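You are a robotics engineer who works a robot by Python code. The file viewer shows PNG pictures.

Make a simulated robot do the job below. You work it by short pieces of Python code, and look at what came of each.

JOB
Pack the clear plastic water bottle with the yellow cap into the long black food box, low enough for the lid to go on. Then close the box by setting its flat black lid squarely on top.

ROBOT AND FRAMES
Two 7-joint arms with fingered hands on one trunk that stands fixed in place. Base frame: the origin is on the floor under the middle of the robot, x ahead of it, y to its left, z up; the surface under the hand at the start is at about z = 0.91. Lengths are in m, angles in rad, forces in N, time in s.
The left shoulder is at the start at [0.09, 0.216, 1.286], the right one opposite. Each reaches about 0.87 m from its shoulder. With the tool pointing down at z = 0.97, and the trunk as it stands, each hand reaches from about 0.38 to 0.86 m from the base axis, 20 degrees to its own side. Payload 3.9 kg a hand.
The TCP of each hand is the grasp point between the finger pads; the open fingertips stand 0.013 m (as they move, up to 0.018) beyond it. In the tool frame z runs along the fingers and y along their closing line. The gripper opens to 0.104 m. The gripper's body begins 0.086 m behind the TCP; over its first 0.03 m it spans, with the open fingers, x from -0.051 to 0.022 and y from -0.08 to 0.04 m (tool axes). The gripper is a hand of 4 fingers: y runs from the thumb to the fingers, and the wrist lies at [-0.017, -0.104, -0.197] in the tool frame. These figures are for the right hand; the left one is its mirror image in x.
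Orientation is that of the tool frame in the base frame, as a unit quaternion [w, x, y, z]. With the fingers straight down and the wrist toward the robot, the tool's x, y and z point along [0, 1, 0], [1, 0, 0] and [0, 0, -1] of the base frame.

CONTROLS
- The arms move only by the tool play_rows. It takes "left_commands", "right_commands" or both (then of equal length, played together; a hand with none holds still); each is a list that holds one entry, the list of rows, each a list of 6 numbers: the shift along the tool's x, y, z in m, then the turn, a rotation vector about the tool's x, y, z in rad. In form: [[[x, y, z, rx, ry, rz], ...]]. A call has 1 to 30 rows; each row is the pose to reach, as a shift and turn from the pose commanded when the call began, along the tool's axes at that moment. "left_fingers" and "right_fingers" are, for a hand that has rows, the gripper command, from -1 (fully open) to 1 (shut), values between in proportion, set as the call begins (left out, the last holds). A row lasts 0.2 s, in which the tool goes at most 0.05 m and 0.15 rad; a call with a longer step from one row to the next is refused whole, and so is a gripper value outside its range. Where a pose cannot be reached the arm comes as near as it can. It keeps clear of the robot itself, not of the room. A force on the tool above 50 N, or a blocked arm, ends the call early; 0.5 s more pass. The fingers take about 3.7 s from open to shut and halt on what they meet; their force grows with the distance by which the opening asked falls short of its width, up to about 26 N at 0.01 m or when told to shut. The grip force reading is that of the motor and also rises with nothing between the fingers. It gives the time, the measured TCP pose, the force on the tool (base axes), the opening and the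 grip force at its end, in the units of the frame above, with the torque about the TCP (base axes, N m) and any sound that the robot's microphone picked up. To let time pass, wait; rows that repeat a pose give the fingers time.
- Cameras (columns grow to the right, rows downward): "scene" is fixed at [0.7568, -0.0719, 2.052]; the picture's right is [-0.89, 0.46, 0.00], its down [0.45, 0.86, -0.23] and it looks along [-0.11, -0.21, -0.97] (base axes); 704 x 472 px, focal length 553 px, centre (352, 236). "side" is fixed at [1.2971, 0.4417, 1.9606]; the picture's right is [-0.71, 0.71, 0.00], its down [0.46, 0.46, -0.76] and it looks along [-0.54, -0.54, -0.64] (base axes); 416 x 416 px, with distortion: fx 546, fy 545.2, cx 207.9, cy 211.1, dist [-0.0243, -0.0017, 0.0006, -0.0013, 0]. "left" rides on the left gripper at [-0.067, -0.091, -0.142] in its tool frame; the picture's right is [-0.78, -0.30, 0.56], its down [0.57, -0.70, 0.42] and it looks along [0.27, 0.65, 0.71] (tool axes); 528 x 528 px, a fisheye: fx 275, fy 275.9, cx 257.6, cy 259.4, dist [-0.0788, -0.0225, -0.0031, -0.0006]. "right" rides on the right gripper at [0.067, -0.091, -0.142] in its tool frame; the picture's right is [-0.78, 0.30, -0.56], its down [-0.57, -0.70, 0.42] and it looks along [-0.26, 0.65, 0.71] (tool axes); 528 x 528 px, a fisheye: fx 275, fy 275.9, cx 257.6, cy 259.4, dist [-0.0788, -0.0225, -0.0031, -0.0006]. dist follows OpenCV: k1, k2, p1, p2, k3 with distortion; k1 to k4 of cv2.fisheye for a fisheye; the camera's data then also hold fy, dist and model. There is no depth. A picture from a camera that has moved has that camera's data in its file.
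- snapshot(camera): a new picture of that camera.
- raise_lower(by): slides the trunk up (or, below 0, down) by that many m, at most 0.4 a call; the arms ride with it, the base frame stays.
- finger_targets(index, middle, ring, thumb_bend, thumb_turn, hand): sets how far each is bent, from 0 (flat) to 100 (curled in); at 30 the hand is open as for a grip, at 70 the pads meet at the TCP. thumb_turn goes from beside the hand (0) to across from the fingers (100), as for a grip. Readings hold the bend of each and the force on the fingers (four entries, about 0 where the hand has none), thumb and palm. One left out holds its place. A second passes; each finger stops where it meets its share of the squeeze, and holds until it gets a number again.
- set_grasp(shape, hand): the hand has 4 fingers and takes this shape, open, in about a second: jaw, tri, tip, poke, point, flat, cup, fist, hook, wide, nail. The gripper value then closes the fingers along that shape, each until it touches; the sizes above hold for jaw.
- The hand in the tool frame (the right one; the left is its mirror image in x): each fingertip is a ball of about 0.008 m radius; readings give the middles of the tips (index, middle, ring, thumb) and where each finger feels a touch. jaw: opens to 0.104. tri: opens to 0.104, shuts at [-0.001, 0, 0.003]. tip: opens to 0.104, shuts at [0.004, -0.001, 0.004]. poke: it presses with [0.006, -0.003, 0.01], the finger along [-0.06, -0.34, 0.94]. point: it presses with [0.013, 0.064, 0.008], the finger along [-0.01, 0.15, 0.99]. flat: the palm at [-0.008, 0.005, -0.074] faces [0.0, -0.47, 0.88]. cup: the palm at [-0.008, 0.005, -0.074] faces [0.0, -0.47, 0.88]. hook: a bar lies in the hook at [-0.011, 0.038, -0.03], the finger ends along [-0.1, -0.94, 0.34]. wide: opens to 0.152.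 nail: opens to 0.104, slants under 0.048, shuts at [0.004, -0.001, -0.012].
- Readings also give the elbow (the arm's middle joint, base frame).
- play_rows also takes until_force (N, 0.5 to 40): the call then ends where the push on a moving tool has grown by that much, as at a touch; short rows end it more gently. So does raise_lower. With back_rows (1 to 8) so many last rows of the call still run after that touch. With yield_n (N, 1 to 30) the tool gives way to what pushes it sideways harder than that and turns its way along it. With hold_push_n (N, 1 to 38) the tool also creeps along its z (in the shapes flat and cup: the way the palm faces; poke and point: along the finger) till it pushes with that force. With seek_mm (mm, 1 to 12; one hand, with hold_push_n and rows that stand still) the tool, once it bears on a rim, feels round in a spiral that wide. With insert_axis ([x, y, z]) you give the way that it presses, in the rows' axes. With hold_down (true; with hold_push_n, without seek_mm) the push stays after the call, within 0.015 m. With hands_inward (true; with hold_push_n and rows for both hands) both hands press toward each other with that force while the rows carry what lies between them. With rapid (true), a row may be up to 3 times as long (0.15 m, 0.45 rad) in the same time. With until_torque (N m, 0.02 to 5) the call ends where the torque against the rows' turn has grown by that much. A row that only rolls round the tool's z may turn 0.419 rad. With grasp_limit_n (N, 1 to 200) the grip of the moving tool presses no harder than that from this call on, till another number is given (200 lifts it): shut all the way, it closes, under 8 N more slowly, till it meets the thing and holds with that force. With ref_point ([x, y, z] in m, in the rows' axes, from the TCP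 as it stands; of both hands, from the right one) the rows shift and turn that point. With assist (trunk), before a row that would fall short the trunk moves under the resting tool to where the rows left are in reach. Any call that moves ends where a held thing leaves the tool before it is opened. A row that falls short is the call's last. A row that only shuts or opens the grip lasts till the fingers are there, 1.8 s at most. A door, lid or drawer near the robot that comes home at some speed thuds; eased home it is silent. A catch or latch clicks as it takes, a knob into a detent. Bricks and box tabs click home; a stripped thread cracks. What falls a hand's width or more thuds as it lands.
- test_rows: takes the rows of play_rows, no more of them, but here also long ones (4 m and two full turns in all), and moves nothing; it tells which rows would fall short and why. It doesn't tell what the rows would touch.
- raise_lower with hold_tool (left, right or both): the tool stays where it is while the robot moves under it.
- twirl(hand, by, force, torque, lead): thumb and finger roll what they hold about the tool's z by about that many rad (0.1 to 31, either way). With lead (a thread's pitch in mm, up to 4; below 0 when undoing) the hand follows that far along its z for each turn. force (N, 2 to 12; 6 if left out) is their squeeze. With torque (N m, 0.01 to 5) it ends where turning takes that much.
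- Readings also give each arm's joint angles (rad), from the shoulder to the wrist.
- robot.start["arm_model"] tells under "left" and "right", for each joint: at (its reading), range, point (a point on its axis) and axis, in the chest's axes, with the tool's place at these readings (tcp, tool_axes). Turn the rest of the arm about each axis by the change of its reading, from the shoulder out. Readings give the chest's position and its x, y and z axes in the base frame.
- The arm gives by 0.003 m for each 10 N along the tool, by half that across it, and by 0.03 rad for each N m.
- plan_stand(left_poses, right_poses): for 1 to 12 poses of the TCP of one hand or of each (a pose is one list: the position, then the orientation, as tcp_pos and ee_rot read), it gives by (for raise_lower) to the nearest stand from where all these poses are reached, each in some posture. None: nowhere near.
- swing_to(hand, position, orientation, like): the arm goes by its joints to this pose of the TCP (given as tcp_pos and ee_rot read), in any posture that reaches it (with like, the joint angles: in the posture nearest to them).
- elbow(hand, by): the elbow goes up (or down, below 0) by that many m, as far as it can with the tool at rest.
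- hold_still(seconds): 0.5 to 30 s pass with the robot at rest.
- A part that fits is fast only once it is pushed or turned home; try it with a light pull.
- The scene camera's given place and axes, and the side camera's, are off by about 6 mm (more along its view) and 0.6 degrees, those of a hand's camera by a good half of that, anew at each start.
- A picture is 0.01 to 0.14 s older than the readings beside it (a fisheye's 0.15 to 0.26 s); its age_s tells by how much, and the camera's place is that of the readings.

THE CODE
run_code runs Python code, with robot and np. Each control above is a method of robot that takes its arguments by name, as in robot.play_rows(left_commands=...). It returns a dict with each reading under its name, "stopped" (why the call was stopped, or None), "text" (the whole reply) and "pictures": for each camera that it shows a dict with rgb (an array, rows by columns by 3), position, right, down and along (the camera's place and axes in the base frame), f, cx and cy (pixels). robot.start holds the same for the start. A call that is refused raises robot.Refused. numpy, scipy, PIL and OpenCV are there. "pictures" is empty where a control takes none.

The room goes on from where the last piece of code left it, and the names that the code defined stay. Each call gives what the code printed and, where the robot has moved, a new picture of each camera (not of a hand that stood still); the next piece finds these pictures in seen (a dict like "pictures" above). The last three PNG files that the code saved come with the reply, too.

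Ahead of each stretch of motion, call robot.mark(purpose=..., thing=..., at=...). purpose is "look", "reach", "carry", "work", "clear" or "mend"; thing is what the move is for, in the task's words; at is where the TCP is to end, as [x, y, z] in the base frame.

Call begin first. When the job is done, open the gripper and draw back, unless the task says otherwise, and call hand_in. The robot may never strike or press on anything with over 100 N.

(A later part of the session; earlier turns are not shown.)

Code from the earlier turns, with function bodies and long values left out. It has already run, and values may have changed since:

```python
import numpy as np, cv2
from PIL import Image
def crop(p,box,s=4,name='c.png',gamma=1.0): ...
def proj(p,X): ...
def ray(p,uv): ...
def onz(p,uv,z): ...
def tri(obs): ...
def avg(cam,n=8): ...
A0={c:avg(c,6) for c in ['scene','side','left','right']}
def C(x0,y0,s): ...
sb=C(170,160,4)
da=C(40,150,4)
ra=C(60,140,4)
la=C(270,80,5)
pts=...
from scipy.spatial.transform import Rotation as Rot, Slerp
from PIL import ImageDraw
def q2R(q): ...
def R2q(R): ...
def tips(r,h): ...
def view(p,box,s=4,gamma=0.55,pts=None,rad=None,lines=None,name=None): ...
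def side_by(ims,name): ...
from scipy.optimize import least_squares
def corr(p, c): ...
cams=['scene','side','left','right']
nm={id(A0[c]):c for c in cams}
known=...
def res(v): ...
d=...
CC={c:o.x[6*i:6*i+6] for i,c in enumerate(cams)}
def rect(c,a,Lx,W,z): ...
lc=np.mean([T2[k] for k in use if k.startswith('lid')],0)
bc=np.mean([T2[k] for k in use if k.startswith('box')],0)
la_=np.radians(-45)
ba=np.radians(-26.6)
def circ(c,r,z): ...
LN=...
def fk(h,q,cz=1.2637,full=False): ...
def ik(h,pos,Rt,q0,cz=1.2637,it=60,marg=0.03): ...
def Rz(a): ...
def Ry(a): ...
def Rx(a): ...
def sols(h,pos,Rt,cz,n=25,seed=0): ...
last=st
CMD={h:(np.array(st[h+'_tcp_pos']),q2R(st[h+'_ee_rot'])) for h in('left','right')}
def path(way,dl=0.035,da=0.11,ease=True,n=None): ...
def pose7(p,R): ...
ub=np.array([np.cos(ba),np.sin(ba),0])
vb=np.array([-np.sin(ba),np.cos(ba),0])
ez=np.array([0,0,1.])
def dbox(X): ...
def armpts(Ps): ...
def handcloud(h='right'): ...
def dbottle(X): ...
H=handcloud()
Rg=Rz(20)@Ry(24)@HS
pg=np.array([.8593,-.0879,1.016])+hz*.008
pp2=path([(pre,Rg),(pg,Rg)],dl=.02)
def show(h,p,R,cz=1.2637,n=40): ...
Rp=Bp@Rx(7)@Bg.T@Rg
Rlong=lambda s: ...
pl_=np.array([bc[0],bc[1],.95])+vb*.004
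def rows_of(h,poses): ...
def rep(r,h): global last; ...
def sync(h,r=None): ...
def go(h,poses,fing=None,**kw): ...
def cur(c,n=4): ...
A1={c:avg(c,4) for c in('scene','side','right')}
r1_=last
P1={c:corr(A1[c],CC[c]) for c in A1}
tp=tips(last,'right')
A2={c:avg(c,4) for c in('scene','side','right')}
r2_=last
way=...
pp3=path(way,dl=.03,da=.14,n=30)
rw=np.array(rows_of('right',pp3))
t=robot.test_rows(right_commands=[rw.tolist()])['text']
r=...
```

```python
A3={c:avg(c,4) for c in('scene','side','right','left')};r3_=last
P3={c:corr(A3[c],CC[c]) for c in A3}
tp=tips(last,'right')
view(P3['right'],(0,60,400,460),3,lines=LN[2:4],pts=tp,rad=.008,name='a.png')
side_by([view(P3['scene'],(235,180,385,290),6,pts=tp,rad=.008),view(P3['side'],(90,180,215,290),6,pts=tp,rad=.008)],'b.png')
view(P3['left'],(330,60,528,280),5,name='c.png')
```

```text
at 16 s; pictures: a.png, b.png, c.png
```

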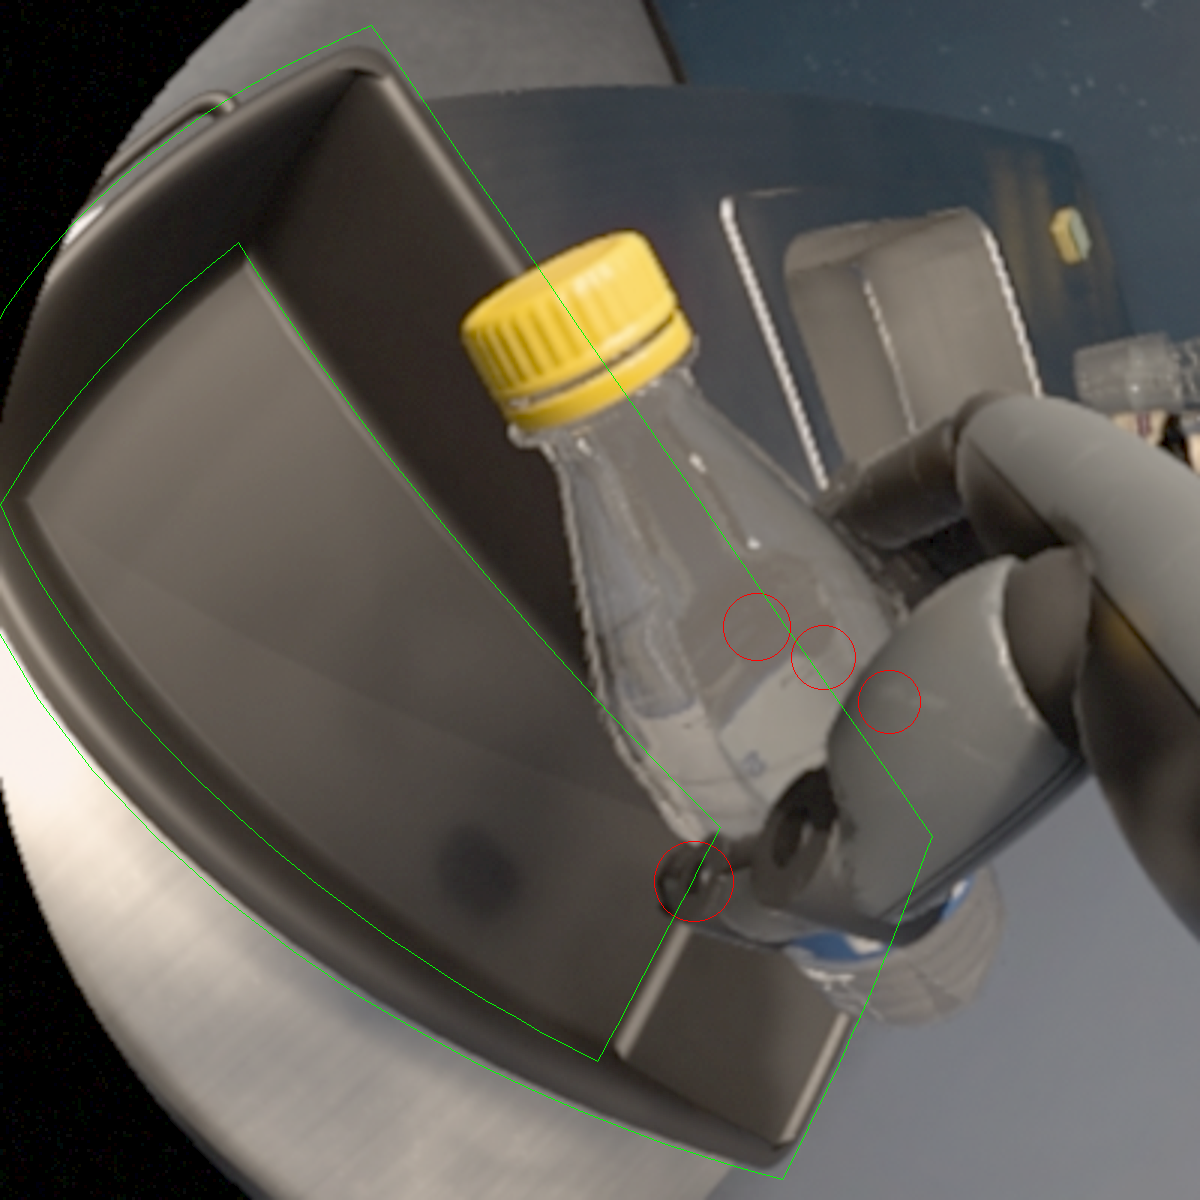

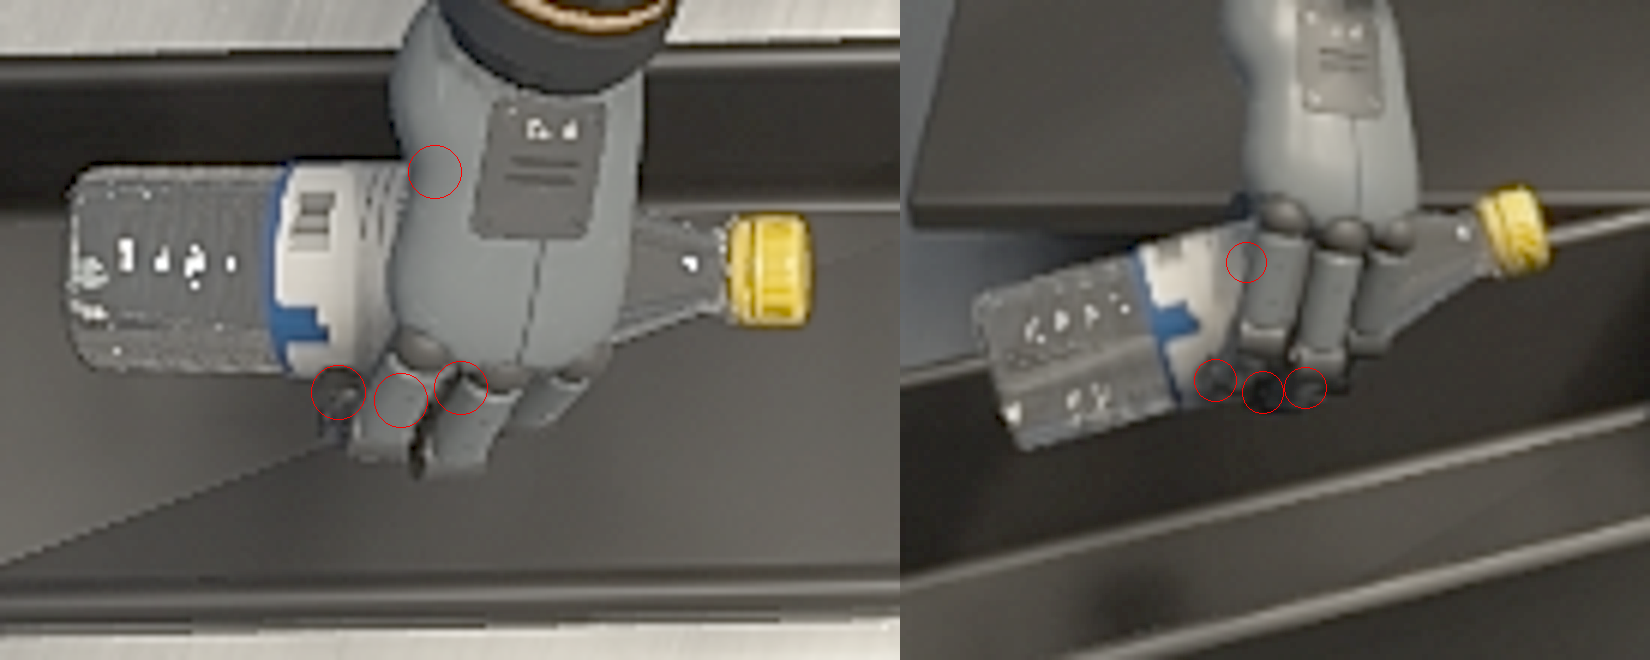

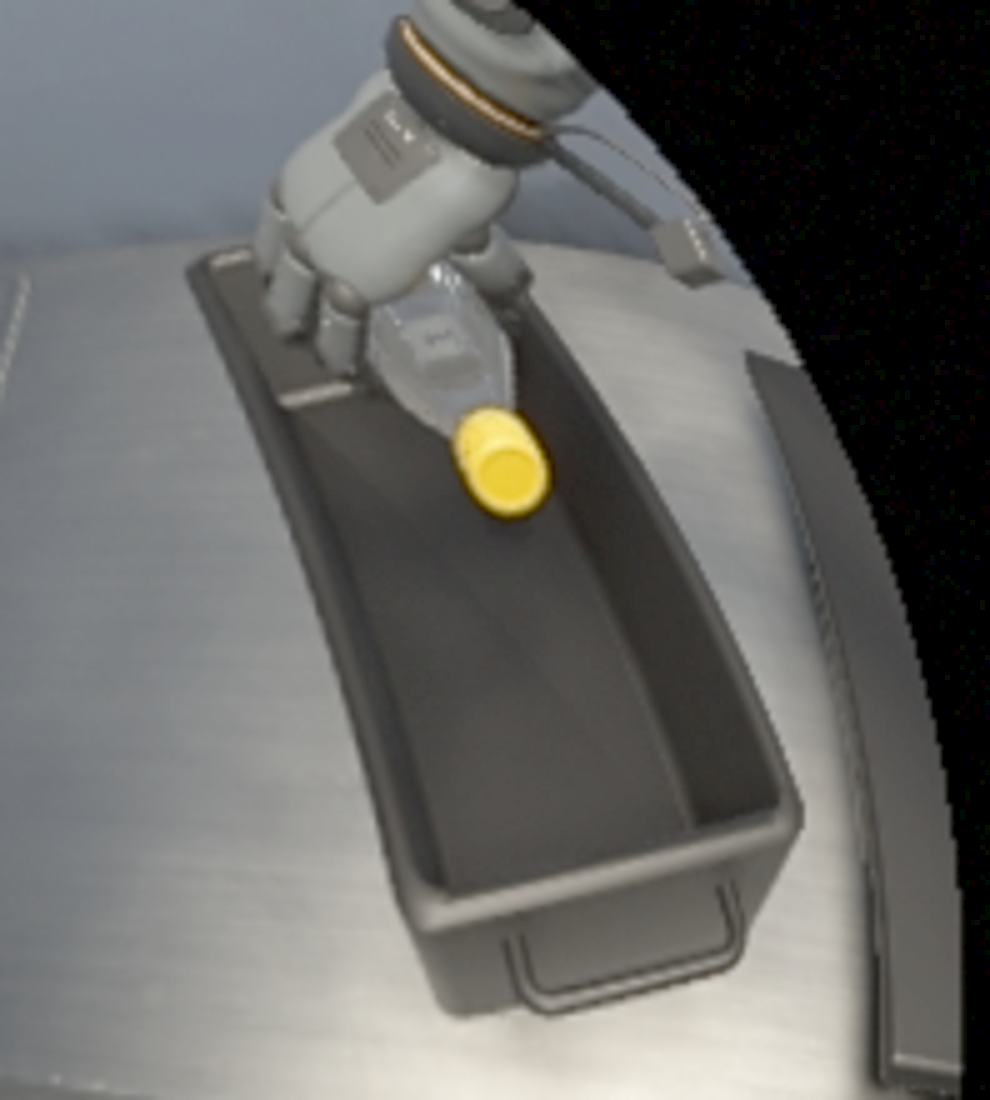

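```python
s3=C(235,180,6);d3=C(90,180,6);l3=C(330,60,5);r3=C(0,60,3)
capX,e=tri([(P3['scene'],s3(812,269)),(P3['side'],d3(1540-900,224)),(P3['left'],l3(510,478)),(P3['right'],r3(549,278))]);print(capX,e)
botX,e=tri([(P3['scene'],s3(72,270)),(P3['side'],d3(995-900,372))]);print(botX,e)
ax=capX-botX;print(np.linalg.norm(ax));ax/=np.linalg.norm(ax)
Bx=np.stack([ub,vb,ez],1);b0=np.array([bc[0],bc[1],0])
print(ax@Bx,(capX-b0)@Bx,(botX-b0)@Bx)
print('tips',(tp-b0)@Bx)
PC0={c:corr(A0[c],CC[c]) for c in cams}
f1=tri([(PC0['scene'],sb(238,222)),(PC0['side'],da(160,518)),(PC0['left'],la(778,262)),(PC0['right'],ra(704,378)),(P3['right'],r3(620,1048))]);print(f1,(f1[0]-b0)@Bx)
f2=tri([(PC0['scene'],sb(916,215)),(PC0['side'],da(703,395)),(P3['right'],r3(25,500))]);print(f2,(f2[0]-b0)@Bx)
print((onz(P3['right'],r3(245,262),f2[0][2])-b0)@Bx)
Hc=H.copy();Hc[:15,1]-=np.tile([.02,.016,.011,.005,0],3);Hc[15:20,1]+=np.array([.016,.011,.007,.003,0])
X=(pl_+Hc[:,:3]@Rp.T-b0)@Bx
print(np.c_[X,Hc[:,3]])
```

```text
[ 0.626  -0.2685  1.1187] [0.0031, 0.0006, 0.0017, 0.004]
[ 0.8148 -0.3754  1.0946] [0.0017, 0.0017]
0.21825536247934563
[-0.9926  0.0506  0.1102] [-0.1082  0.0082  1.1187] [ 0.1084 -0.0029  1.0946]
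tips [[-0.0058  0.0326  1.0832]
 [ 0.0116  0.0378  1.0909]
 [ 0.0291  0.0375  1.1022]
 [ 0.0009 -0.0314  1.096 ]]
(array([ 0.8508, -0.4624,  0.9304]), [0.0028, 0.0023, 0.0026, 0.0037, 0.0019]) [ 0.1796 -0.0645  0.9304]
(array([ 0.5305, -0.301 ,  0.928 ]), [0.0008, 0.0033, 0.0033]) [-0.179  -0.0636  0.928 ]
[-0.1762  0.0639  0.928 ]
[[-0.0097  0.0428  0.9376  0.012 ]
 [-0.0191  0.0523  0.9576  0.012 ]
 [-0.0272  0.0565  0.9755  0.012 ]
 [-0.0354  0.0478  0.9949  0.012 ]
 [-0.0435  0.0371  1.0146  0.012 ]
 [ 0.0113  0.0439  0.9468  0.012 ]
 [ 0.0019  0.0534  0.9668  0.012 ]
 [-0.0062  0.0576  0.9847  0.012 ]
 [-0.0144  0.0489  1.0042  0.012 ]
 [-0.0225  0.0383  1.0239  0.012 ]
 [ 0.0332  0.0451  0.9565  0.012 ]
 [ 0.0238  0.0546  0.9765  0.012 ]
 [ 0.0157  0.0588  0.9944  0.012 ]
 [ 0.0076  0.0501  1.0139  0.012 ]
 [-0.0006  0.0395  1.0336  0.012 ]
 [-0.     -0.0397  0.9554  0.014 ]
 [-0.0081 -0.0404  0.9739  0.014 ]
 [-0.0163 -0.0392  0.9921  0.014 ]
 [-0.0264 -0.0305  1.0141  0.014 ]
 [-0.0366 -0.0207  1.0359  0.014 ]
 [-0.0432  0.0143  1.0341  0.018 ]
 [-0.0493 -0.0138  1.0514  0.02  ]
 [-0.0085  0.0162  1.0495  0.018 ]
 [-0.0146 -0.0119  1.0667  0.02  ]
 [-0.0455 -0.0479  1.1014  0.042 ]
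 [-0.0646 -0.0764  1.1482  0.045 ]
 [-0.119  -0.0738  1.0628  0.025 ]]
at 16 s; pictures: none, as the robot has not moved
```

```python
def Rax(a,deg): return Rot.from_rotvec(np.array(a)*np.radians(deg)).as_matrix()
dR=Rz(2.5)@Rax(-ub,2.5)@Rax(vb,-3.5)
print((dR@ax)@Bx)
Rp2=dR@Rp
pl2=b0+vb*.003+ez*.948
X=(pl2+Hc[:,:3]@Rp2.T-b0)@Bx;print(X[[0,7,12,15,24,26]])
top=pl2+ez*.025
pp4=path([CMD['right'],(pl2+ez*.085,Rp2),(top,Rp2)],dl=.022)
print(robot.test_rows(right_commands=[rows_of('right',pp4+[(pl2-ez*.012,Rp2)])])['text'])
assert abs((dR@ax)[2])<.06 and abs((dR@ax)@vb)<.02
r=go('right',pp4)
if not r['stopped']:
    r=go('right',[(top-ez*.004*i,Rp2) for i in range(1,11)],until_force=3)
```

```text
[-0.9988  0.0091  0.0472]
[[-0.0106  0.0407  0.9333]
 [-0.0107  0.0577  0.9799]
 [ 0.0105  0.0603  0.9909]
 [ 0.0016 -0.0404  0.9553]
 [-0.0526 -0.0448  1.0985]
 [-0.1223 -0.0756  1.0566]]
every row is in reach
right fingertips at the last pose, as now bent (base frame): [[0.726, -0.294, 0.923], [0.744, -0.296, 0.931], [0.76, -0.302, 0.945], [0.706, -0.355, 0.939]]
stopped: None
time_s: 18.0
right_tcp_pos: [0.7207, -0.3212, 0.9725]
right_ee_rot: [0.214, 0.187, 0.95, -0.131]
right_ft_force: [0.3, -0.2, -4.3]
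right_ft_torque: [0.05, 0.06, 0.02]
right_width: 0.0482
right_grip_force: 19.7
right_shape: jaw
right_bend: [54.0, 51.0, 51.0, 50.0, 100.0]
right_finger forces: [8.6, 7.3, 2.3, 0.1, 18.6, 0.0]
right_fingertips: [[0.008, 0.029, 0.0042], [-0.0113, 0.0332, 0.0037], [-0.0321, 0.0324, 0.0007], [-0.0005, -0.0362, 0.0038]]
right_touch: [[0.0078, 0.0237, 0.002], [-0.0122, 0.0274, 0.0018], [-0.0325, 0.0273, 0.001], [-0.0014, -0.0315, 0.0033]]
right_joint angles: [0.937, 1.014, -0.904, 0.993, -1.487, 0.86, 1.789]
right_elbow: [0.2844, -0.4226, 1.2]
right joints allow a turn about the tool's z of: [0.698, -0.873]
trunk travel left (down, up): [-0.711, 0.229]
chest position: [0.0006, 0.0005, 1.2582]
chest axes: [[1.0, 0.0, -0.0009], [0.0, 1.0, 0.0004], [0.0009, -0.0004, 1.0]]
err [ 0.0003  0.0004 -0.0005] [-0.0035  0.0021 -0.0022]
stopped: stopped in row 9 (right hand): the force on the tool changed by as much as was asked; the commanded pose now lies on the row's line, as far along as the tool got
time_s: 20.2
right_tcp_pos: [0.7199, -0.3212, 0.9459]
right_ee_rot: [0.216, 0.186, 0.949, -0.131]
right_ft_force: [-0.1, 0.2, -2.2]
right_ft_torque: [-0.02, -0.01, 0.04]
right_width: 0.0482
right_grip_force: 19.7
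right_shape: jaw
right_bend: [54.0, 51.0, 51.0, 50.0, 100.0]
right_finger forces: [9.6, 6.6, 2.4, 0.0, 18.3, 0.1]
right_fingertips: [[0.008, 0.029, 0.0042], [-0.0113, 0.0332, 0.0037], [-0.0321, 0.0325, 0.0002], [0.0001, -0.0368, 0.0024]]
right_touch: [[0.0095, 0.0243, 0.0022], [-0.0117, 0.0276, 0.0024], [-0.0322, 0.0257, 0.001], [0.0, -0.0298, 0.0029]]
right_joint angles: [0.908, 0.983, -0.909, 0.963, -1.485, 0.817, 1.759]
right_elbow: [0.287, -0.4146, 1.1845]
right joints allow a turn about the tool's z of: [0.698, -0.873]
trunk travel left (down, up): [-0.712, 0.228]
chest position: [0.0005, 0.0006, 1.2582]
chest axes: [[1.0, 0.0, -0.0007], [0.0, 1.0, 0.0003], [0.0007, -0.0003, 1.0]]
stopped in row 9 (right hand): the force on the tool changed by as much as was asked; the commanded pose now lies on the row's line, as far along as the tool got
err [-0.0005  0.0004  0.0129] [-0.0049 -0.0019 -0.0002]
at 20 s; pictures: scene, right, side
```

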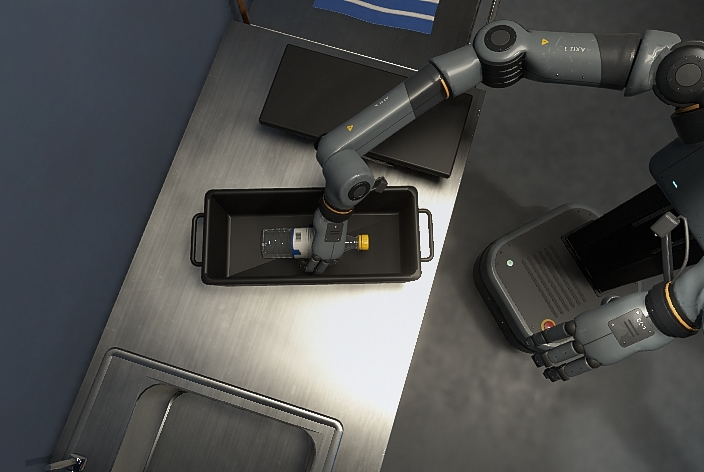

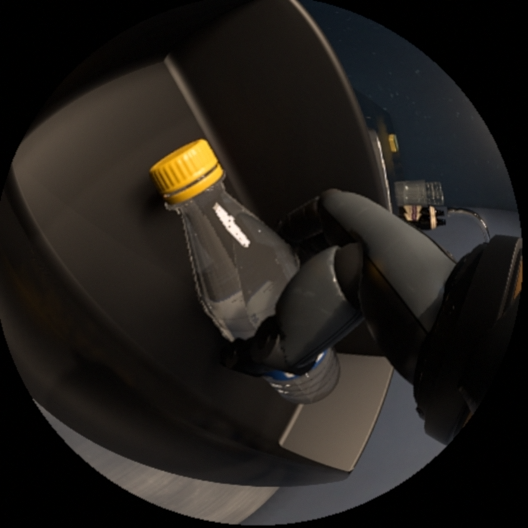

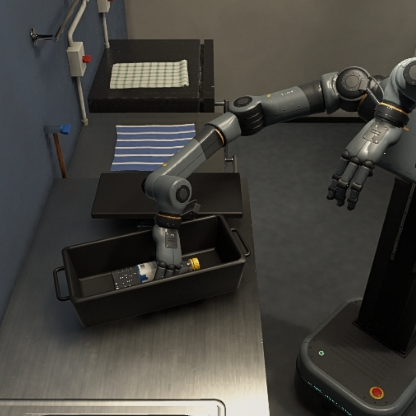

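```python
A4={c:avg(c,4) for c in('right',)};r4_=last
p0,R0=CMD['right']
park=np.array([.52,-.48,1.27])
Rpark=Rz(45)@np.array([[0,1,0],[1,0,0],[0,0,-1]],float).T
pp5=path([(p0,R0),(p0+ez*.05-ub*.004,R0),(p0+ez*.11-ub*.015,R0),(p0+ez*.19+np.array([-.06,-.025,0]),Slerp([0,1],Rot.from_matrix([R0,Rpark]))(.2).as_matrix()),(park,Rpark)],dl=.032)
print(np.array([(p-b0)@Bx for p,R in pp5]))
t=robot.test_rows(right_commands=[rows_of('right',pp5)])['text'];print(t)
if t.startswith('every row'):
    robot.mark(purpose='clear',thing='water bottle in the food box',at=[float(x) for x in park])
    r=go('right',[CMD['right']],-0.48)
    if not r['stopped'] and r['right_width']>.07 and max(r['right_finger forces'])<2:
        r=go('right',pp5)
```

```text
[[-0.0013  0.0029  0.9569]
 [-0.003   0.0027  0.9796]
 [-0.0067  0.004   1.011 ]
 [-0.0124  0.0047  1.042 ]
 [-0.02   -0.0013  1.0719]
 [-0.0287 -0.0153  1.0988]
 [-0.0377 -0.0338  1.1227]
 [-0.0467 -0.0548  1.1446]
 [-0.0557 -0.077   1.1651]
 [-0.0646 -0.1003  1.1845]
 [-0.0734 -0.1245  1.2028]
 [-0.082  -0.1495  1.2202]
 [-0.0906 -0.1749  1.2368]
 [-0.0992 -0.2006  1.253 ]
 [-0.1053 -0.2193  1.2644]
 [-0.1083 -0.2284  1.27  ]]
every row is in reach
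right fingertips at the last pose, as now bent (base frame): [[0.535, -0.454, 1.266], [0.552, -0.466, 1.266], [0.566, -0.481, 1.27], [0.496, -0.507, 1.267]]
stopped: None
time_s: 21.7
right_tcp_pos: [0.7195, -0.3223, 0.9492]
right_ee_rot: [0.217, 0.188, 0.949, -0.128]
right_ft_force: [-0.9, -3.9, 4.7]
right_mean force: [-0.51, -1.11, 1.45]
right_ft_torque: [0.24, -0.09, 0.01]
right_width: 0.0789
right_grip_force: 0.1
right_shape: jaw
right_bend: [36.0, 41.0, 41.0, 39.0, 99.0]
right_finger forces: [5.0, 2.3, 0.0, 0.0, 0.0, 0.1]
right_fingertips: [[0.0119, 0.0516, 0.004], [-0.0114, 0.0449, 0.0035], [-0.0337, 0.0463, 0.0], [0.0004, -0.0476, 0.0029]]
right_touch: [[0.0161, 0.0575, 0.0091], [-0.0122, 0.0689, -0.0381], -, -]
right_joint angles: [0.906, 0.983, -0.904, 0.958, -1.477, 0.819, 1.747]
right_elbow: [0.2841, -0.4173, 1.1894]
right joints allow a turn about the tool's z of: [0.698, -0.873]
trunk travel left (down, up): [-0.712, 0.228]
chest position: [-0.0011, -0.0007, 1.2594]
chest axes: [[1.0, -0.0006, 0.0006], [0.0006, 1.0, 0.0002], [-0.0006, -0.0002, 1.0]]
err [-0.0004 -0.0011  0.0033] [ 0.0062 -0.0035 -0.0022]
at 22 s; pictures: scene, right, side
```

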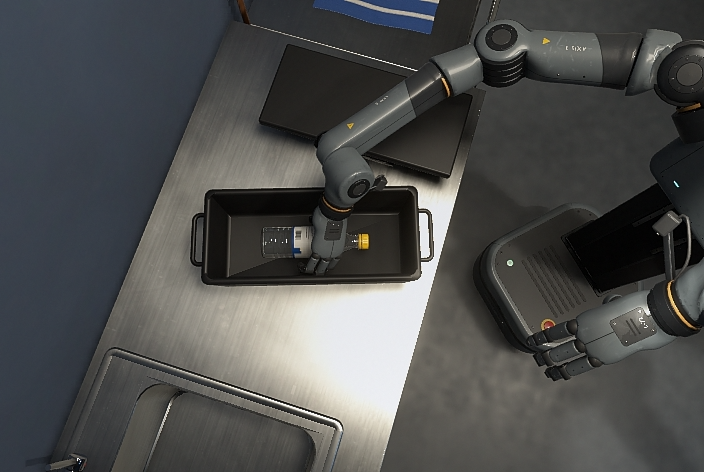

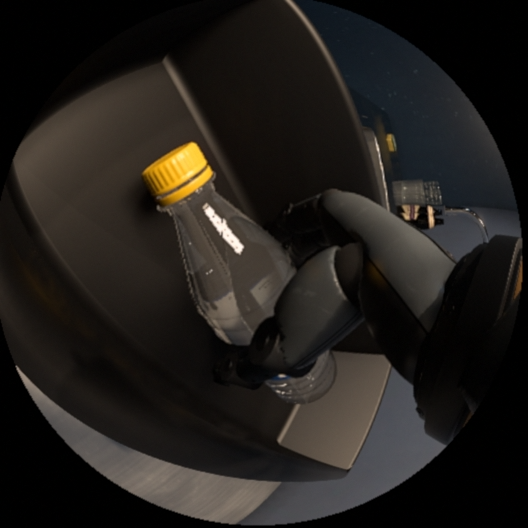

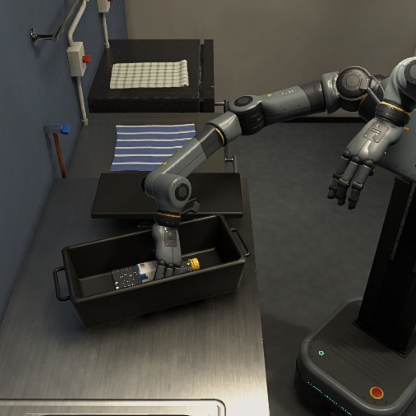

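```python
Rm_=q2R(last['right_ee_rot']);pm=np.array(last['right_tcp_pos'])
print((pm+np.array([[0.0161, 0.0575, 0.0091], [-0.0122, 0.0689, -0.0381]])@Rm_.T-b0)@Bx)
pp5=path([(p0,R0),(p0+ez*.02-vb*.002,R0),(p0+ez*.06-ub*.004-vb*.003,R0),(p0+ez*.11-ub*.015-vb*.005,R0),(p0+ez*.19+np.array([-.06,-.025,0]),Slerp([0,1],Rot.from_matrix([R0,Rpark]))(.2).as_matrix()),(park,Rpark)],dl=.032)
r=go('right',pp5)
```

```text
[[-0.0123  0.0558  0.9246]
 [-0.0099  0.076   0.977 ]]
stopped: None
time_s: 25.7
right_tcp_pos: [0.5205, -0.4812, 1.2713]
right_ee_rot: [0.0, 0.384, 0.923, 0.002]
right_ft_force: [0.5, 0.6, 0.4]
right_ft_torque: [0.02, -0.01, 0.02]
right_width: 0.0781
right_grip_force: 0.1
right_shape: jaw
right_bend: [40.0, 41.0, 41.0, 39.0, 99.0]
right_finger forces: [0.0, 0.0, 0.0, 0.0, 0.1, 0.0]
right_fingertips: [[0.0112, 0.0463, 0.0043], [-0.0106, 0.0461, 0.0042], [-0.0337, 0.0463, 0.0], [0.0004, -0.0476, 0.0029]]
right_joint angles: [0.916, 1.719, -0.653, 1.115, -0.92, 1.531, 2.14]
right_elbow: [0.1461, -0.5003, 1.3336]
right joints allow a turn about the tool's z of: [0.698, -0.698]
trunk travel left (down, up): [-0.712, 0.228]
chest position: [0.0008, 0.0006, 1.2603]
chest axes: [[1.0, 0.0, -0.0002], [0.0, 1.0, 0.0001], [0.0002, -0.0001, 1.0]]
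err [ 0.0005 -0.0012  0.0013] [ 0.0037 -0.0015 -0.0031]
at 26 s; pictures: scene, right, side
```

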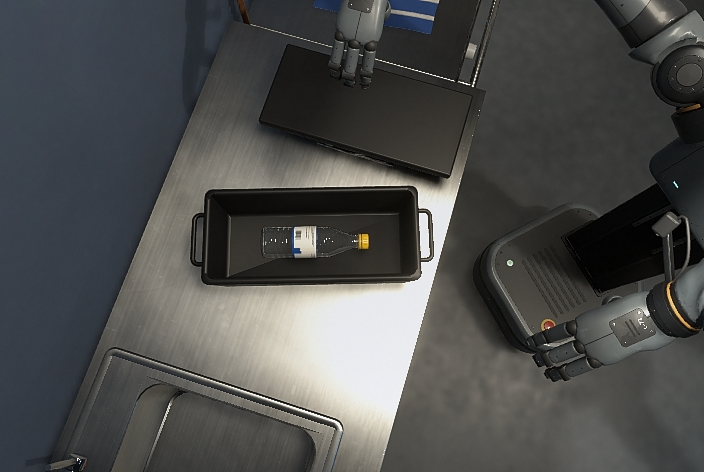

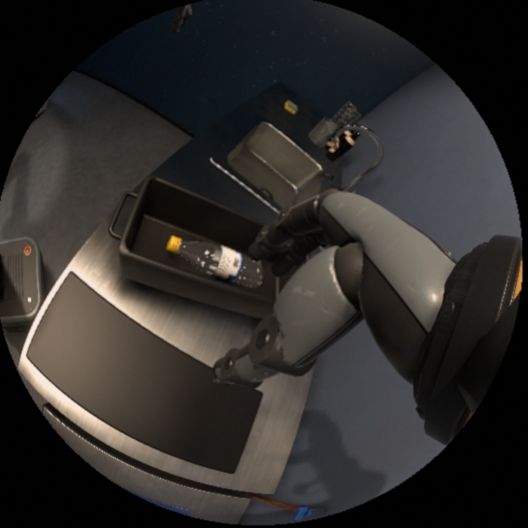

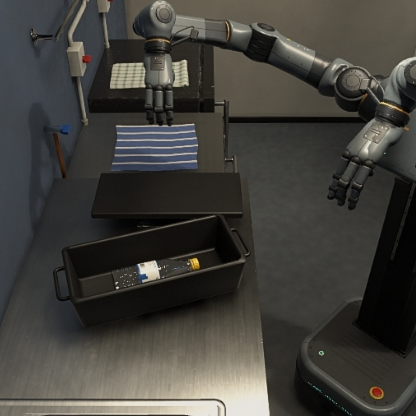

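```python
A5={c:avg(c,6) for c in cams};r5_=last
from scipy.ndimage import map_coordinates, gaussian_filter
def tubes(g):
    o={}
    def rc(n,c,a,hl,hw,z,r):
        u=np.array([np.cos(a),np.sin(a),0]);v=np.array([-np.sin(a),np.cos(a),0]);c=np.array([c[0],c[1],z])
        o[n+'F']=(c+u*hl-v*hw,c+u*hl+v*hw,r,u);o[n+'N']=(c-u*hl-v*hw,c-u*hl+v*hw,r,-u)
        o[n+'L']=(c-u*hl+v*hw,c+u*hl+v*hw,r,v);o[n+'R']=(c-u*hl-v*hw,c+u*hl-v*hw,r,-v)
    rc('b',g[0:2],g[2],g[3]-g[6],g[4]-g[6],g[5]-g[6],g[6])
    rc('t',g[7:9],g[9],g[10]-.003,g[11]-.003,g[12]-.003,.003)
    rc('u',g[7:9],g[9],g[10]-.003,g[11]-.003,g[13]+.003,.003)
    u=np.array([np.cos(g[16]),np.sin(g[16]),0]);v=np.array([-u[1],u[0],0]);c=np.array([g[14],g[15],g[17]])
    o['cN']=(c,c+v*1.0,0,-u);o['cR']=(c,c+u*.6,0,-v)
    return o
def sil(p,tb,t):
    a,b,r,n=tb;X=a+np.outer(t,b-a);m=np.cross(b-a,a-p['position']);m/=np.linalg.norm(m)
    if m@n<0:m=-m
    return X+m*r,m
def find(p,tb,t0,t1,n=12,w=4):
    t=np.linspace(t0,t1,n);X,m=sil(p,tb,t);u=proj(p,X);tg=proj(p,X+(tb[1]-tb[0])*.01)-u
    nn=np.c_[-tg[:,1],tg[:,0]];nn/=np.linalg.norm(nn,axis=1)[:,None]
    nn*=np.sign(((proj(p,X+m*.002)-u)*nn).sum(1))[:,None]
    im=p['rgb'].astype(float);s=np.arange(-w,w+.01,.1);out=[]
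    for ui,ni in zip(u,nn):
        pr=0
        for k in(-2,-1,0,1,2):
            q=ui+np.outer(s,ni)+k*np.array([ni[1],-ni[0]])
            pr=pr+np.stack([map_coordinates(im[:,:,c],[q[:,1],q[:,0]],order=1) for c in range(3)],1)/5
        gr=np.linalg.norm(gaussian_filter(pr,(5,0),order=(1,0),mode='nearest'),axis=1)
        i=gr.argmax()
        if 3<i<len(s)-4 and gr[i]>.25: out.append(ui+s[i]*ni)
    return np.array(out).reshape(-1,2)
g0=np.array([bc[0],bc[1],ba,.208,.094,1.025,.006,lc[0],lc[1],la_,.21,.095,.972,.953,.2129,-.4666,la_,.911])
VIEWS=[('scene',A5['scene'],[('bF',.05,.2),('bF',.8,.95),('bN',.05,.2),('bN',.8,.95),('bR',.05,.95),('tR',.05,.35),('tR',.7,.95),('tF',.1,.9),('tN',.1,.9),('uL',.05,.25),('uL',.75,.95),('cN',.02,.75)]),
('side',A5['side'],[('bF',.05,.2),('bR',.4,.95),('bN',.3,.7),('tR',.05,.95),('tF',.1,.9),('tN',.1,.9),('uL',.88,.98),('cN',.45,.78)]),
('left',A0['left'],[('bF',.1,.9),('bR',.05,.95),('bL',.05,.95),('uL',.75,.95),('cN',.22,.45)]),
('right',A0['right'],[('bF',.2,.9),('bL',.05,.95),('tL',.03,.85),('tN',.1,.9),('tR',.03,.3),('cN',.02,.7)]),
('right',A5['right'],[('bL',.05,.7),('tL',.03,.6),('tN',.1,.9),('tR',.03,.97),('tF',.1,.9),('cN',.02,.3)]),
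('right',A1['right'],[('bF',.1,.9),('bR',.5,.95)]),
('right',A2['right'],[('bF',.1,.9),('bR',.55,.95)]),
('right',A3['right'],[('bL',.03,.22),('bR',.2,.9),('bN',.8,.92)])]
def campose(p,cam,cc,dv=None):
    q=corr(p,cc[cam])
    return corr(q,dv) if dv is not None else q
def edge_res(p,tb,U):
    a,b,r,n=tb;_,m=sil(p,tb,[0.]);out=[]
    M=np.stack([p['right'],p['down'],p['along']],1);d=U@M.T
    k=np.cross(d,b-a);k/=np.linalg.norm(k,axis=1)[:,None];k*=np.sign(k@m)[:,None]
    dist=k@(p['position']-a)-r
    return dist/np.linalg.norm((a+b)/2-p['position'])*p['f']
def camrays(p,U):
    M=np.stack([p['right'],p['down'],p['along']],1);return np.array([ray(p,u)[1]@M for u in U])
tp1=tips(r1_,'right');tp3=tips(r3_,'right');s4=C(270,280,6);d4=C(150,240,6)
known2=known+[('scene',tp1[0],s4(160,314),.7),('scene',tp1[3],s4(482,584),.7),('side',tp1[0],d4(1038-960,336),.7),('side',tp1[3],d4(1364-960,455),.5),('side',tp3[2],d3(1215-900,381),.6),('scene',tp3[2],s3(338,392),1)]
g=g0.copy();CC2=dict(CC);DV=np.zeros((len(VIEWS),6))
for wv in(6,2.5):
    TB=tubes(g);OBS=[]
    for i,(cam,p,es) in enumerate(VIEWS):
        q=campose(p,cam,CC2,DV[i])
        for n,t0,t1 in es:
            U=find(q,TB[n],t0,t1,max(4,int(12*(t1-t0))),wv if i>=5 else 2.5)
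            if len(U):OBS.append((i,n,U,camrays(q,U)))
    def res2(v):
        cc={c:v[6*i:6*i+6] for i,c in enumerate(cams)};gg=v[24:42];dv=v[42:].reshape(-1,6);TB=tubes(gg);r=[]
        for c in cams: r+=list(cc[c]/(np.array([.005,.005,.009,.008,.008,.008])*(1 if c in('scene','side') else .55)))
        for i,(cam,_,_) in enumerate(VIEWS): r+=list(dv[i]/(np.array([.0005]*3+[.002]*3)*(1 if cam in('left','right') else .01)))
        Q=[campose(p,cam,cc,dv[i]) for i,(cam,p,_) in enumerate(VIEWS)]
        P={c:corr(A0[c],cc[c]) for c in cams}
        for c,Xk,uv,s in known2: r+=list((proj(P[c],Xk)[0]-uv)/s)
        for k in('cap','counter corner'):
            X,_=tri([(P[nm[id(p)]],uv) for p,uv in pts[k]])
            for p,uv in pts[k]: r+=list((proj(P[nm[id(p)]],X)[0]-uv)/.6)
        r.append((gg[6]-.006)/.002)
        for i,n,U,Dd in OBS: r+=list(edge_res(Q[i],TB[n],Dd)/.8)
        return np.array(r)
    o=least_squares(res2,np.concatenate([CC2[c] for c in cams]+[g,DV.ravel()]),loss='soft_l1',x_scale=.003,max_nfev=25)
    CC2={c:o.x[6*i:6*i+6] for i,c in enumerate(cams)};g=o.x[24:42];DV=o.x[42:].reshape(-1,6)
    print(o.cost,g,CC2)
print(np.sqrt(np.diag(np.linalg.inv(o.jac.T@o.jac)))[24:42])
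TB=tubes(g)
print([(i,n,round(float(np.median(edge_res(campose(VIEWS[i][1],VIEWS[i][0],CC2,DV[i]),TB[n],Dd))),1)) for i,n,U,Dd in OBS])
d=np.abs(A5['scene']['rgb'].astype(int)-A0['scene']['rgb']).clip(0,60)*4
crop(d.astype(np.uint8),(170,30,500,320),3,'a.png')
view(A5['side'],(80,195,260,240),9,gamma=.45,name='b.png')
view(A5['scene'],(290,125,460,195),9,gamma=.45,name='c.png')
```

```text
70.90309269136293 [ 0.7198 -0.3241 -0.4636  0.2104  0.0962  1.0218  0.0062  0.4869 -0.5312 -0.7852  0.2128  0.0974  0.9705  0.9508 23.6792 23.0795 -0.7837  0.9177] {'scene': array([-0.0043,  0.0046, -0.0114, -0.0066,  0.0008,  0.0021]), 'side': array([ 0.0006,  0.0003,  0.0066, -0.0005,  0.001 , -0.    ]), 'left': array([ 0.0016, -0.0015, -0.005 ,  0.0014,  0.0051, -0.0053]), 'right': array([ 0.0022,  0.0055, -0.0044, -0.0043,  0.0059, -0.0001])}
72.83306939722779 [ 0.7198 -0.3244 -0.4632  0.2104  0.0967  1.0202  0.006   0.4875 -0.5314 -0.7856  0.2122  0.0971  0.9722  0.9513 23.6427 23.1253 -0.8333  0.9432] {'scene': array([-0.0029,  0.0055, -0.0105, -0.0054, -0.0007,  0.002 ]), 'side': array([ 0.0022,  0.0005,  0.0076, -0.0002, -0.0004,  0.0009]), 'left': array([ 0.0012, -0.0015, -0.0061,  0.0009,  0.0052, -0.0037]), 'right': array([ 0.001 ,  0.0064, -0.0051, -0.0032,  0.0106,  0.0005])}
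Traceback (most recent call last):
  File "code23", line 80, in <module>
    print(np.sqrt(np.diag(np.linalg.inv(o.jac.T@o.jac)))[24:42])
                          ~~~~~~~~~~~~~^^^^^^^^^^^^^^^
numpy.linalg.LinAlgError: Singular matrix
at 26 s; pictures: none, as the robot has not moved
```

```python
def fitall(g,CC2,ws=(6,2.5)):
    DV=np.zeros((len(VIEWS),6))
    for wv in ws:
        TB=tubes(g);OBS=[]
        for i,(cam,p,es) in enumerate(VIEWS):
            q=campose(p,cam,CC2,DV[i])
            for n,t0,t1 in es:
                U=find(q,TB[n],t0,t1,max(4,int(12*(t1-t0))),wv if i>=5 else 2.5)
                if len(U):OBS.append((i,n,U,camrays(q,U)))
        def res2(v):
            cc={c:v[6*i:6*i+6] for i,c in enumerate(cams)};gg=v[24:42];dv=v[42:].reshape(-1,6);TB=tubes(gg);r=[]
            for c in cams: r+=list(cc[c]/(np.array([.005,.005,.009,.008,.008,.008])*(1 if c in('scene','side') else .55)))
            for i,(cam,_,_) in enumerate(VIEWS): r+=list(dv[i]/(np.array([.0005]*3+[.002]*3)*(1 if cam in('left','right') else .01)))
            Q=[campose(p,cam,cc,dv[i]) for i,(cam,p,_) in enumerate(VIEWS)]
            P={c:corr(A0[c],cc[c]) for c in cams}
            for c,Xk,uv,s in known2: r+=list((proj(P[c],Xk)[0]-uv)/s)
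            for k in('cap','counter corner'):
                X,_=tri([(P[nm[id(p)]],uv) for p,uv in pts[k]])
                for p,uv in pts[k]: r+=list((proj(P[nm[id(p)]],X)[0]-uv)/.6)
            r+=list((X-gg[[14,15,17]])/.0015)
            r.append((gg[6]-.006)/.002);r.append((gg[17]-.91)/.003)
            for i,n,U,Dd in OBS: r+=list(edge_res(Q[i],TB[n],Dd)/.8)
            return np.array(r)
        o=least_squares(res2,np.concatenate([CC2[c] for c in cams]+[g,DV.ravel()]),loss='soft_l1',f_scale=1.5,x_scale=.003,max_nfev=25)
        CC2={c:o.x[6*i:6*i+6] for i,c in enumerate(cams)};g=o.x[24:42];DV=o.x[42:].reshape(-1,6)
        print(o.cost,g,CC2)
    print(np.sqrt(np.diag(np.linalg.pinv(o.jac.T@o.jac)))[24:42])
    TB=tubes(g)
    print([(i,n,round(float(np.median(edge_res(campose(VIEWS[i][1],VIEWS[i][0],CC2,DV[i]),TB[n],Dd))),1)) for i,n,U,Dd in OBS])
    return g,CC2
g,CC2=fitall(g0.copy(),dict(CC))
d=np.abs(A5['scene']['rgb'].astype(int)-A0['scene']['rgb']).clip(0,60)*4
crop(d.astype(np.uint8),(170,30,500,320),3,'a.png')
view(A5['side'],(80,195,260,240),9,gamma=.45,name='b.png')
view(A5['scene'],(290,125,460,195),9,gamma=.45,name='c.png')
```

```text
91.10400152132458 [ 0.72   -0.3241 -0.4634  0.2103  0.0964  1.0214  0.0062  0.4871 -0.5311 -0.7849  0.2126  0.0973  0.9709  0.9513  0.2103 -0.4667 -0.7843  0.9115] {'scene': array([-0.0045,  0.0046, -0.0109, -0.0065,  0.0009,  0.0022]), 'side': array([ 0.0006,  0.0015,  0.0072,  0.0005,  0.0009, -0.0003]), 'left': array([ 0.0015, -0.0009, -0.0076,  0.0015,  0.0028, -0.0026]), 'right': array([ 0.0024,  0.0059, -0.0041, -0.0034,  0.0055,  0.0002])}
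94.55912624819854 [ 0.7198 -0.3242 -0.4623  0.2101  0.0969  1.0199  0.006   0.4876 -0.5309 -0.7848  0.212   0.097   0.9727  0.9522  0.2107 -0.4672 -0.7846  0.9112] {'scene': array([-0.0035,  0.0051, -0.0101, -0.0058, -0.0002,  0.0021]), 'side': array([ 0.0019,  0.0011,  0.0082,  0.0004, -0.0002,  0.001 ]), 'left': array([ 0.0009, -0.0014, -0.0071,  0.0005,  0.0047, -0.0031]), 'right': array([ 0.0016,  0.0068, -0.0049, -0.0022,  0.0094,  0.0007])}
[0.0007 0.0008 0.0025 0.0006 0.0005 0.0014 0.0019 0.0009 0.0011 0.0026 0.0005 0.0004 0.0015 0.0018 0.0017 0.0018 0.0022 0.0019]
[(0, 'bF', 0.2), (0, 'bF', 0.3), (0, 'bN', 0.4), (0, 'bN', 0.3), (0, 'bR', 0.3), (0, 'tR', -0.5), (0, 'tR', -0.2), (0, 'tF', 0.0), (0, 'tN', 0.1), (0, 'uL', 0.2), (0, 'uL', -0.0), (0, 'cN', 0.2), (1, 'bF', -0.1), (1, 'bR', -1.2), (1, 'bN', -1.7), (1, 'tR', 0.1), (1, 'tF', 0.1), (1, 'tN', 0.2), (1, 'uL', -0.2), (1, 'cN', 0.3), (2, 'bF', -0.1), (2, 'bR', -0.0), (2, 'bL', -0.3), (2, 'uL', 1.7), (2, 'cN', -0.0), (3, 'bF', -0.4), (3, 'bL', 0.7), (3, 'tL', -0.3), (3, 'tN', 0.1), (3, 'tR', 0.4), (3, 'cN', -0.3), (4, 'bL', -0.7), (4, 'tL', 0.3), (4, 'tN', -0.1), (4, 'tR', -0.1), (4, 'tF', -0.1), (4, 'cN', 0.4), (5, 'bF', 0.1), (5, 'bR', -0.1), (6, 'bF', 0.3), (6, 'bR', 0.2), (7, 'bL', -0.4), (7, 'bR', -0.0), (7, 'bN', 0.2)]
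at 26 s; pictures: a.png, b.png, c.png
```

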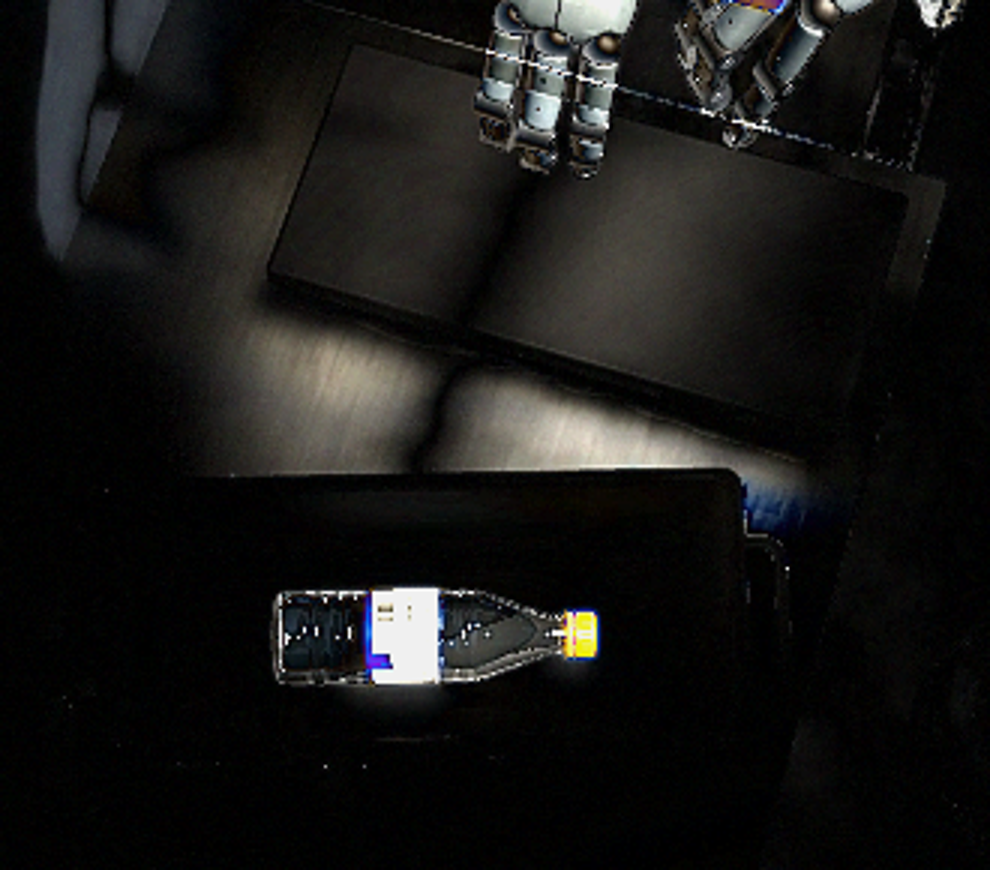

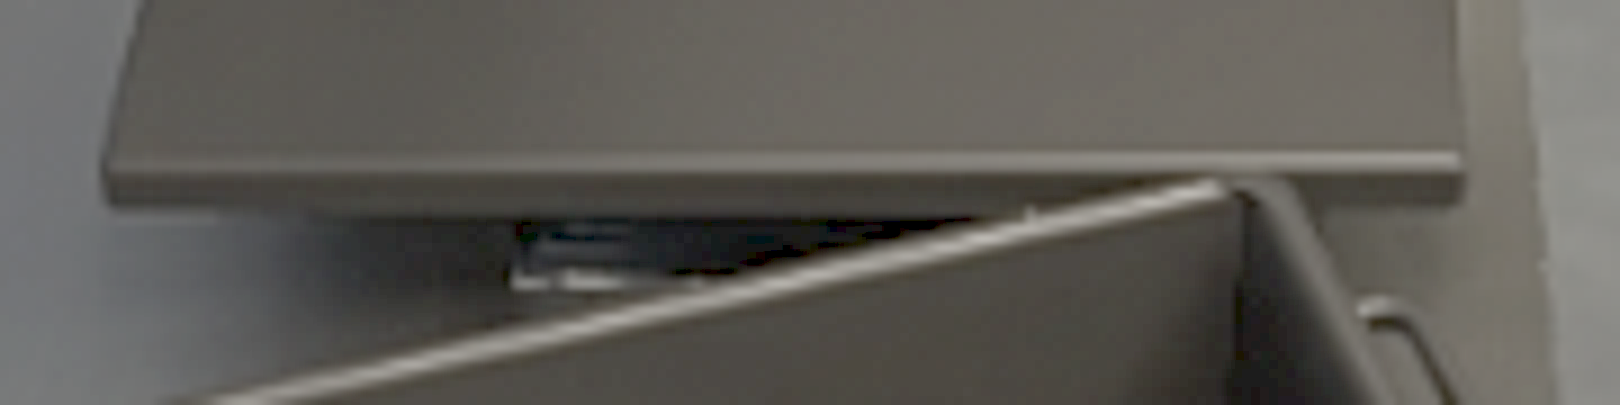

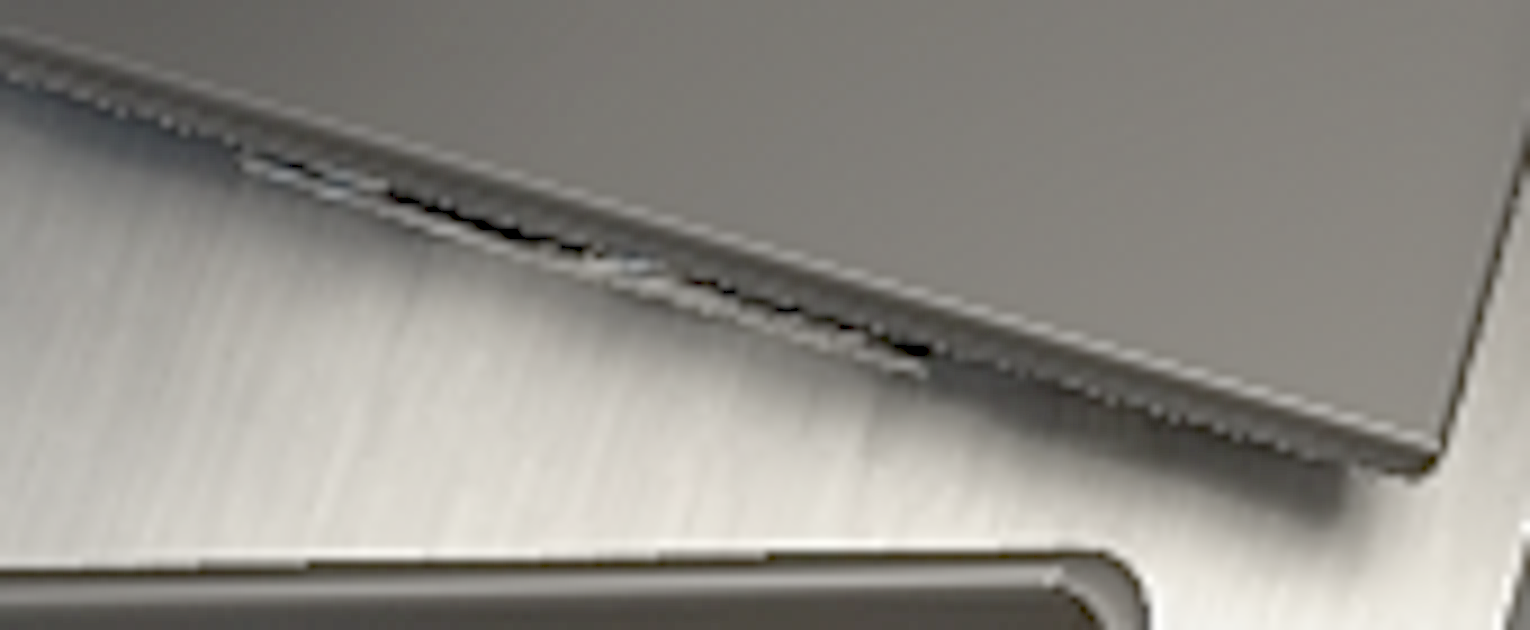

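```python
CC=CC2
def toolplane(p,r,h,x0,name,yr=(-.13,.11),zr=(-.17,.03),s=5000):
    R=q2R(r[h+'_ee_rot']);t=np.array(r[h+'_tcp_pos'])
    zz,yy=np.meshgrid(np.arange(zr[0],zr[1],1/s),np.arange(yr[0],yr[1],1/s))
    X=t+np.stack([np.full(zz.size,x0),yy.ravel(),zz.ravel()],1)@R.T
    u=proj(p,X).reshape(zz.shape+(2,)).astype(np.float32)
    im=cv2.remap(p['rgb'],u[...,0],u[...,1],cv2.INTER_CUBIC)
    im=Image.fromarray(((im/255.)**.55*255).astype(np.uint8));d=ImageDraw.Draw(im)
    for z in np.arange(-.16,.03,.02):
        d.line([((z-zr[0])*s,0),((z-zr[0])*s,im.height)],fill=(0,200,255));d.text(((z-zr[0])*s+2,2),'%.2f'%z,fill=(255,0,0))
    for y in np.arange(-.12,.11,.02):
        d.line([(0,(y-yr[0])*s),(im.width,(y-yr[0])*s)],fill=(0,200,255));d.text((2,(y-yr[0])*s+2),'%.2f'%y,fill=(255,0,0))
    im.save(name)
toolplane(corr(A1['scene'],CC['scene']),r1_,'right',.008,'a.png')
toolplane(corr(A2['scene'],CC['scene']),r2_,'right',.008,'b.png')
Ps_,Pd_=corr(A1['scene'],CC['scene']),corr(A1['side'],CC['side'])
R=q2R(r1_['right_ee_rot']);t=np.array(r1_['right_tcp_pos'])
for n,a,b in[('iMCP',(412,172),(1207,150)),('iPIP',(273,260),(1123,235)),('iDIP',(200,297),(1072,292)),('tCMC',(590,290),(1380,160)),('tMCP',(537,427),(1367,279)),('tIP',(500,528),(1363,382))]:
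    X,e=tri([(Ps_,s4(*a)),(Pd_,d4(b[0]-960,b[1]))]);print(n,(X-t)@R,e)
```

```text
iMCP [ 0.0116  0.0317 -0.0816] [0.0011, 0.0011]
iPIP [ 0.0237  0.0438 -0.0389] [0.0001, 0.0001]
iDIP [ 0.0214  0.0533 -0.0143] [0.0, 0.0]
tCMC [ 0.0198 -0.0295 -0.0951] [0.0006, 0.0006]
tMCP [ 0.0187 -0.0424 -0.0537] [0.0004, 0.0004]
tIP [ 0.0122 -0.0532 -0.0209] [0.0003, 0.0003]
at 26 s; pictures: a.png, b.png
```

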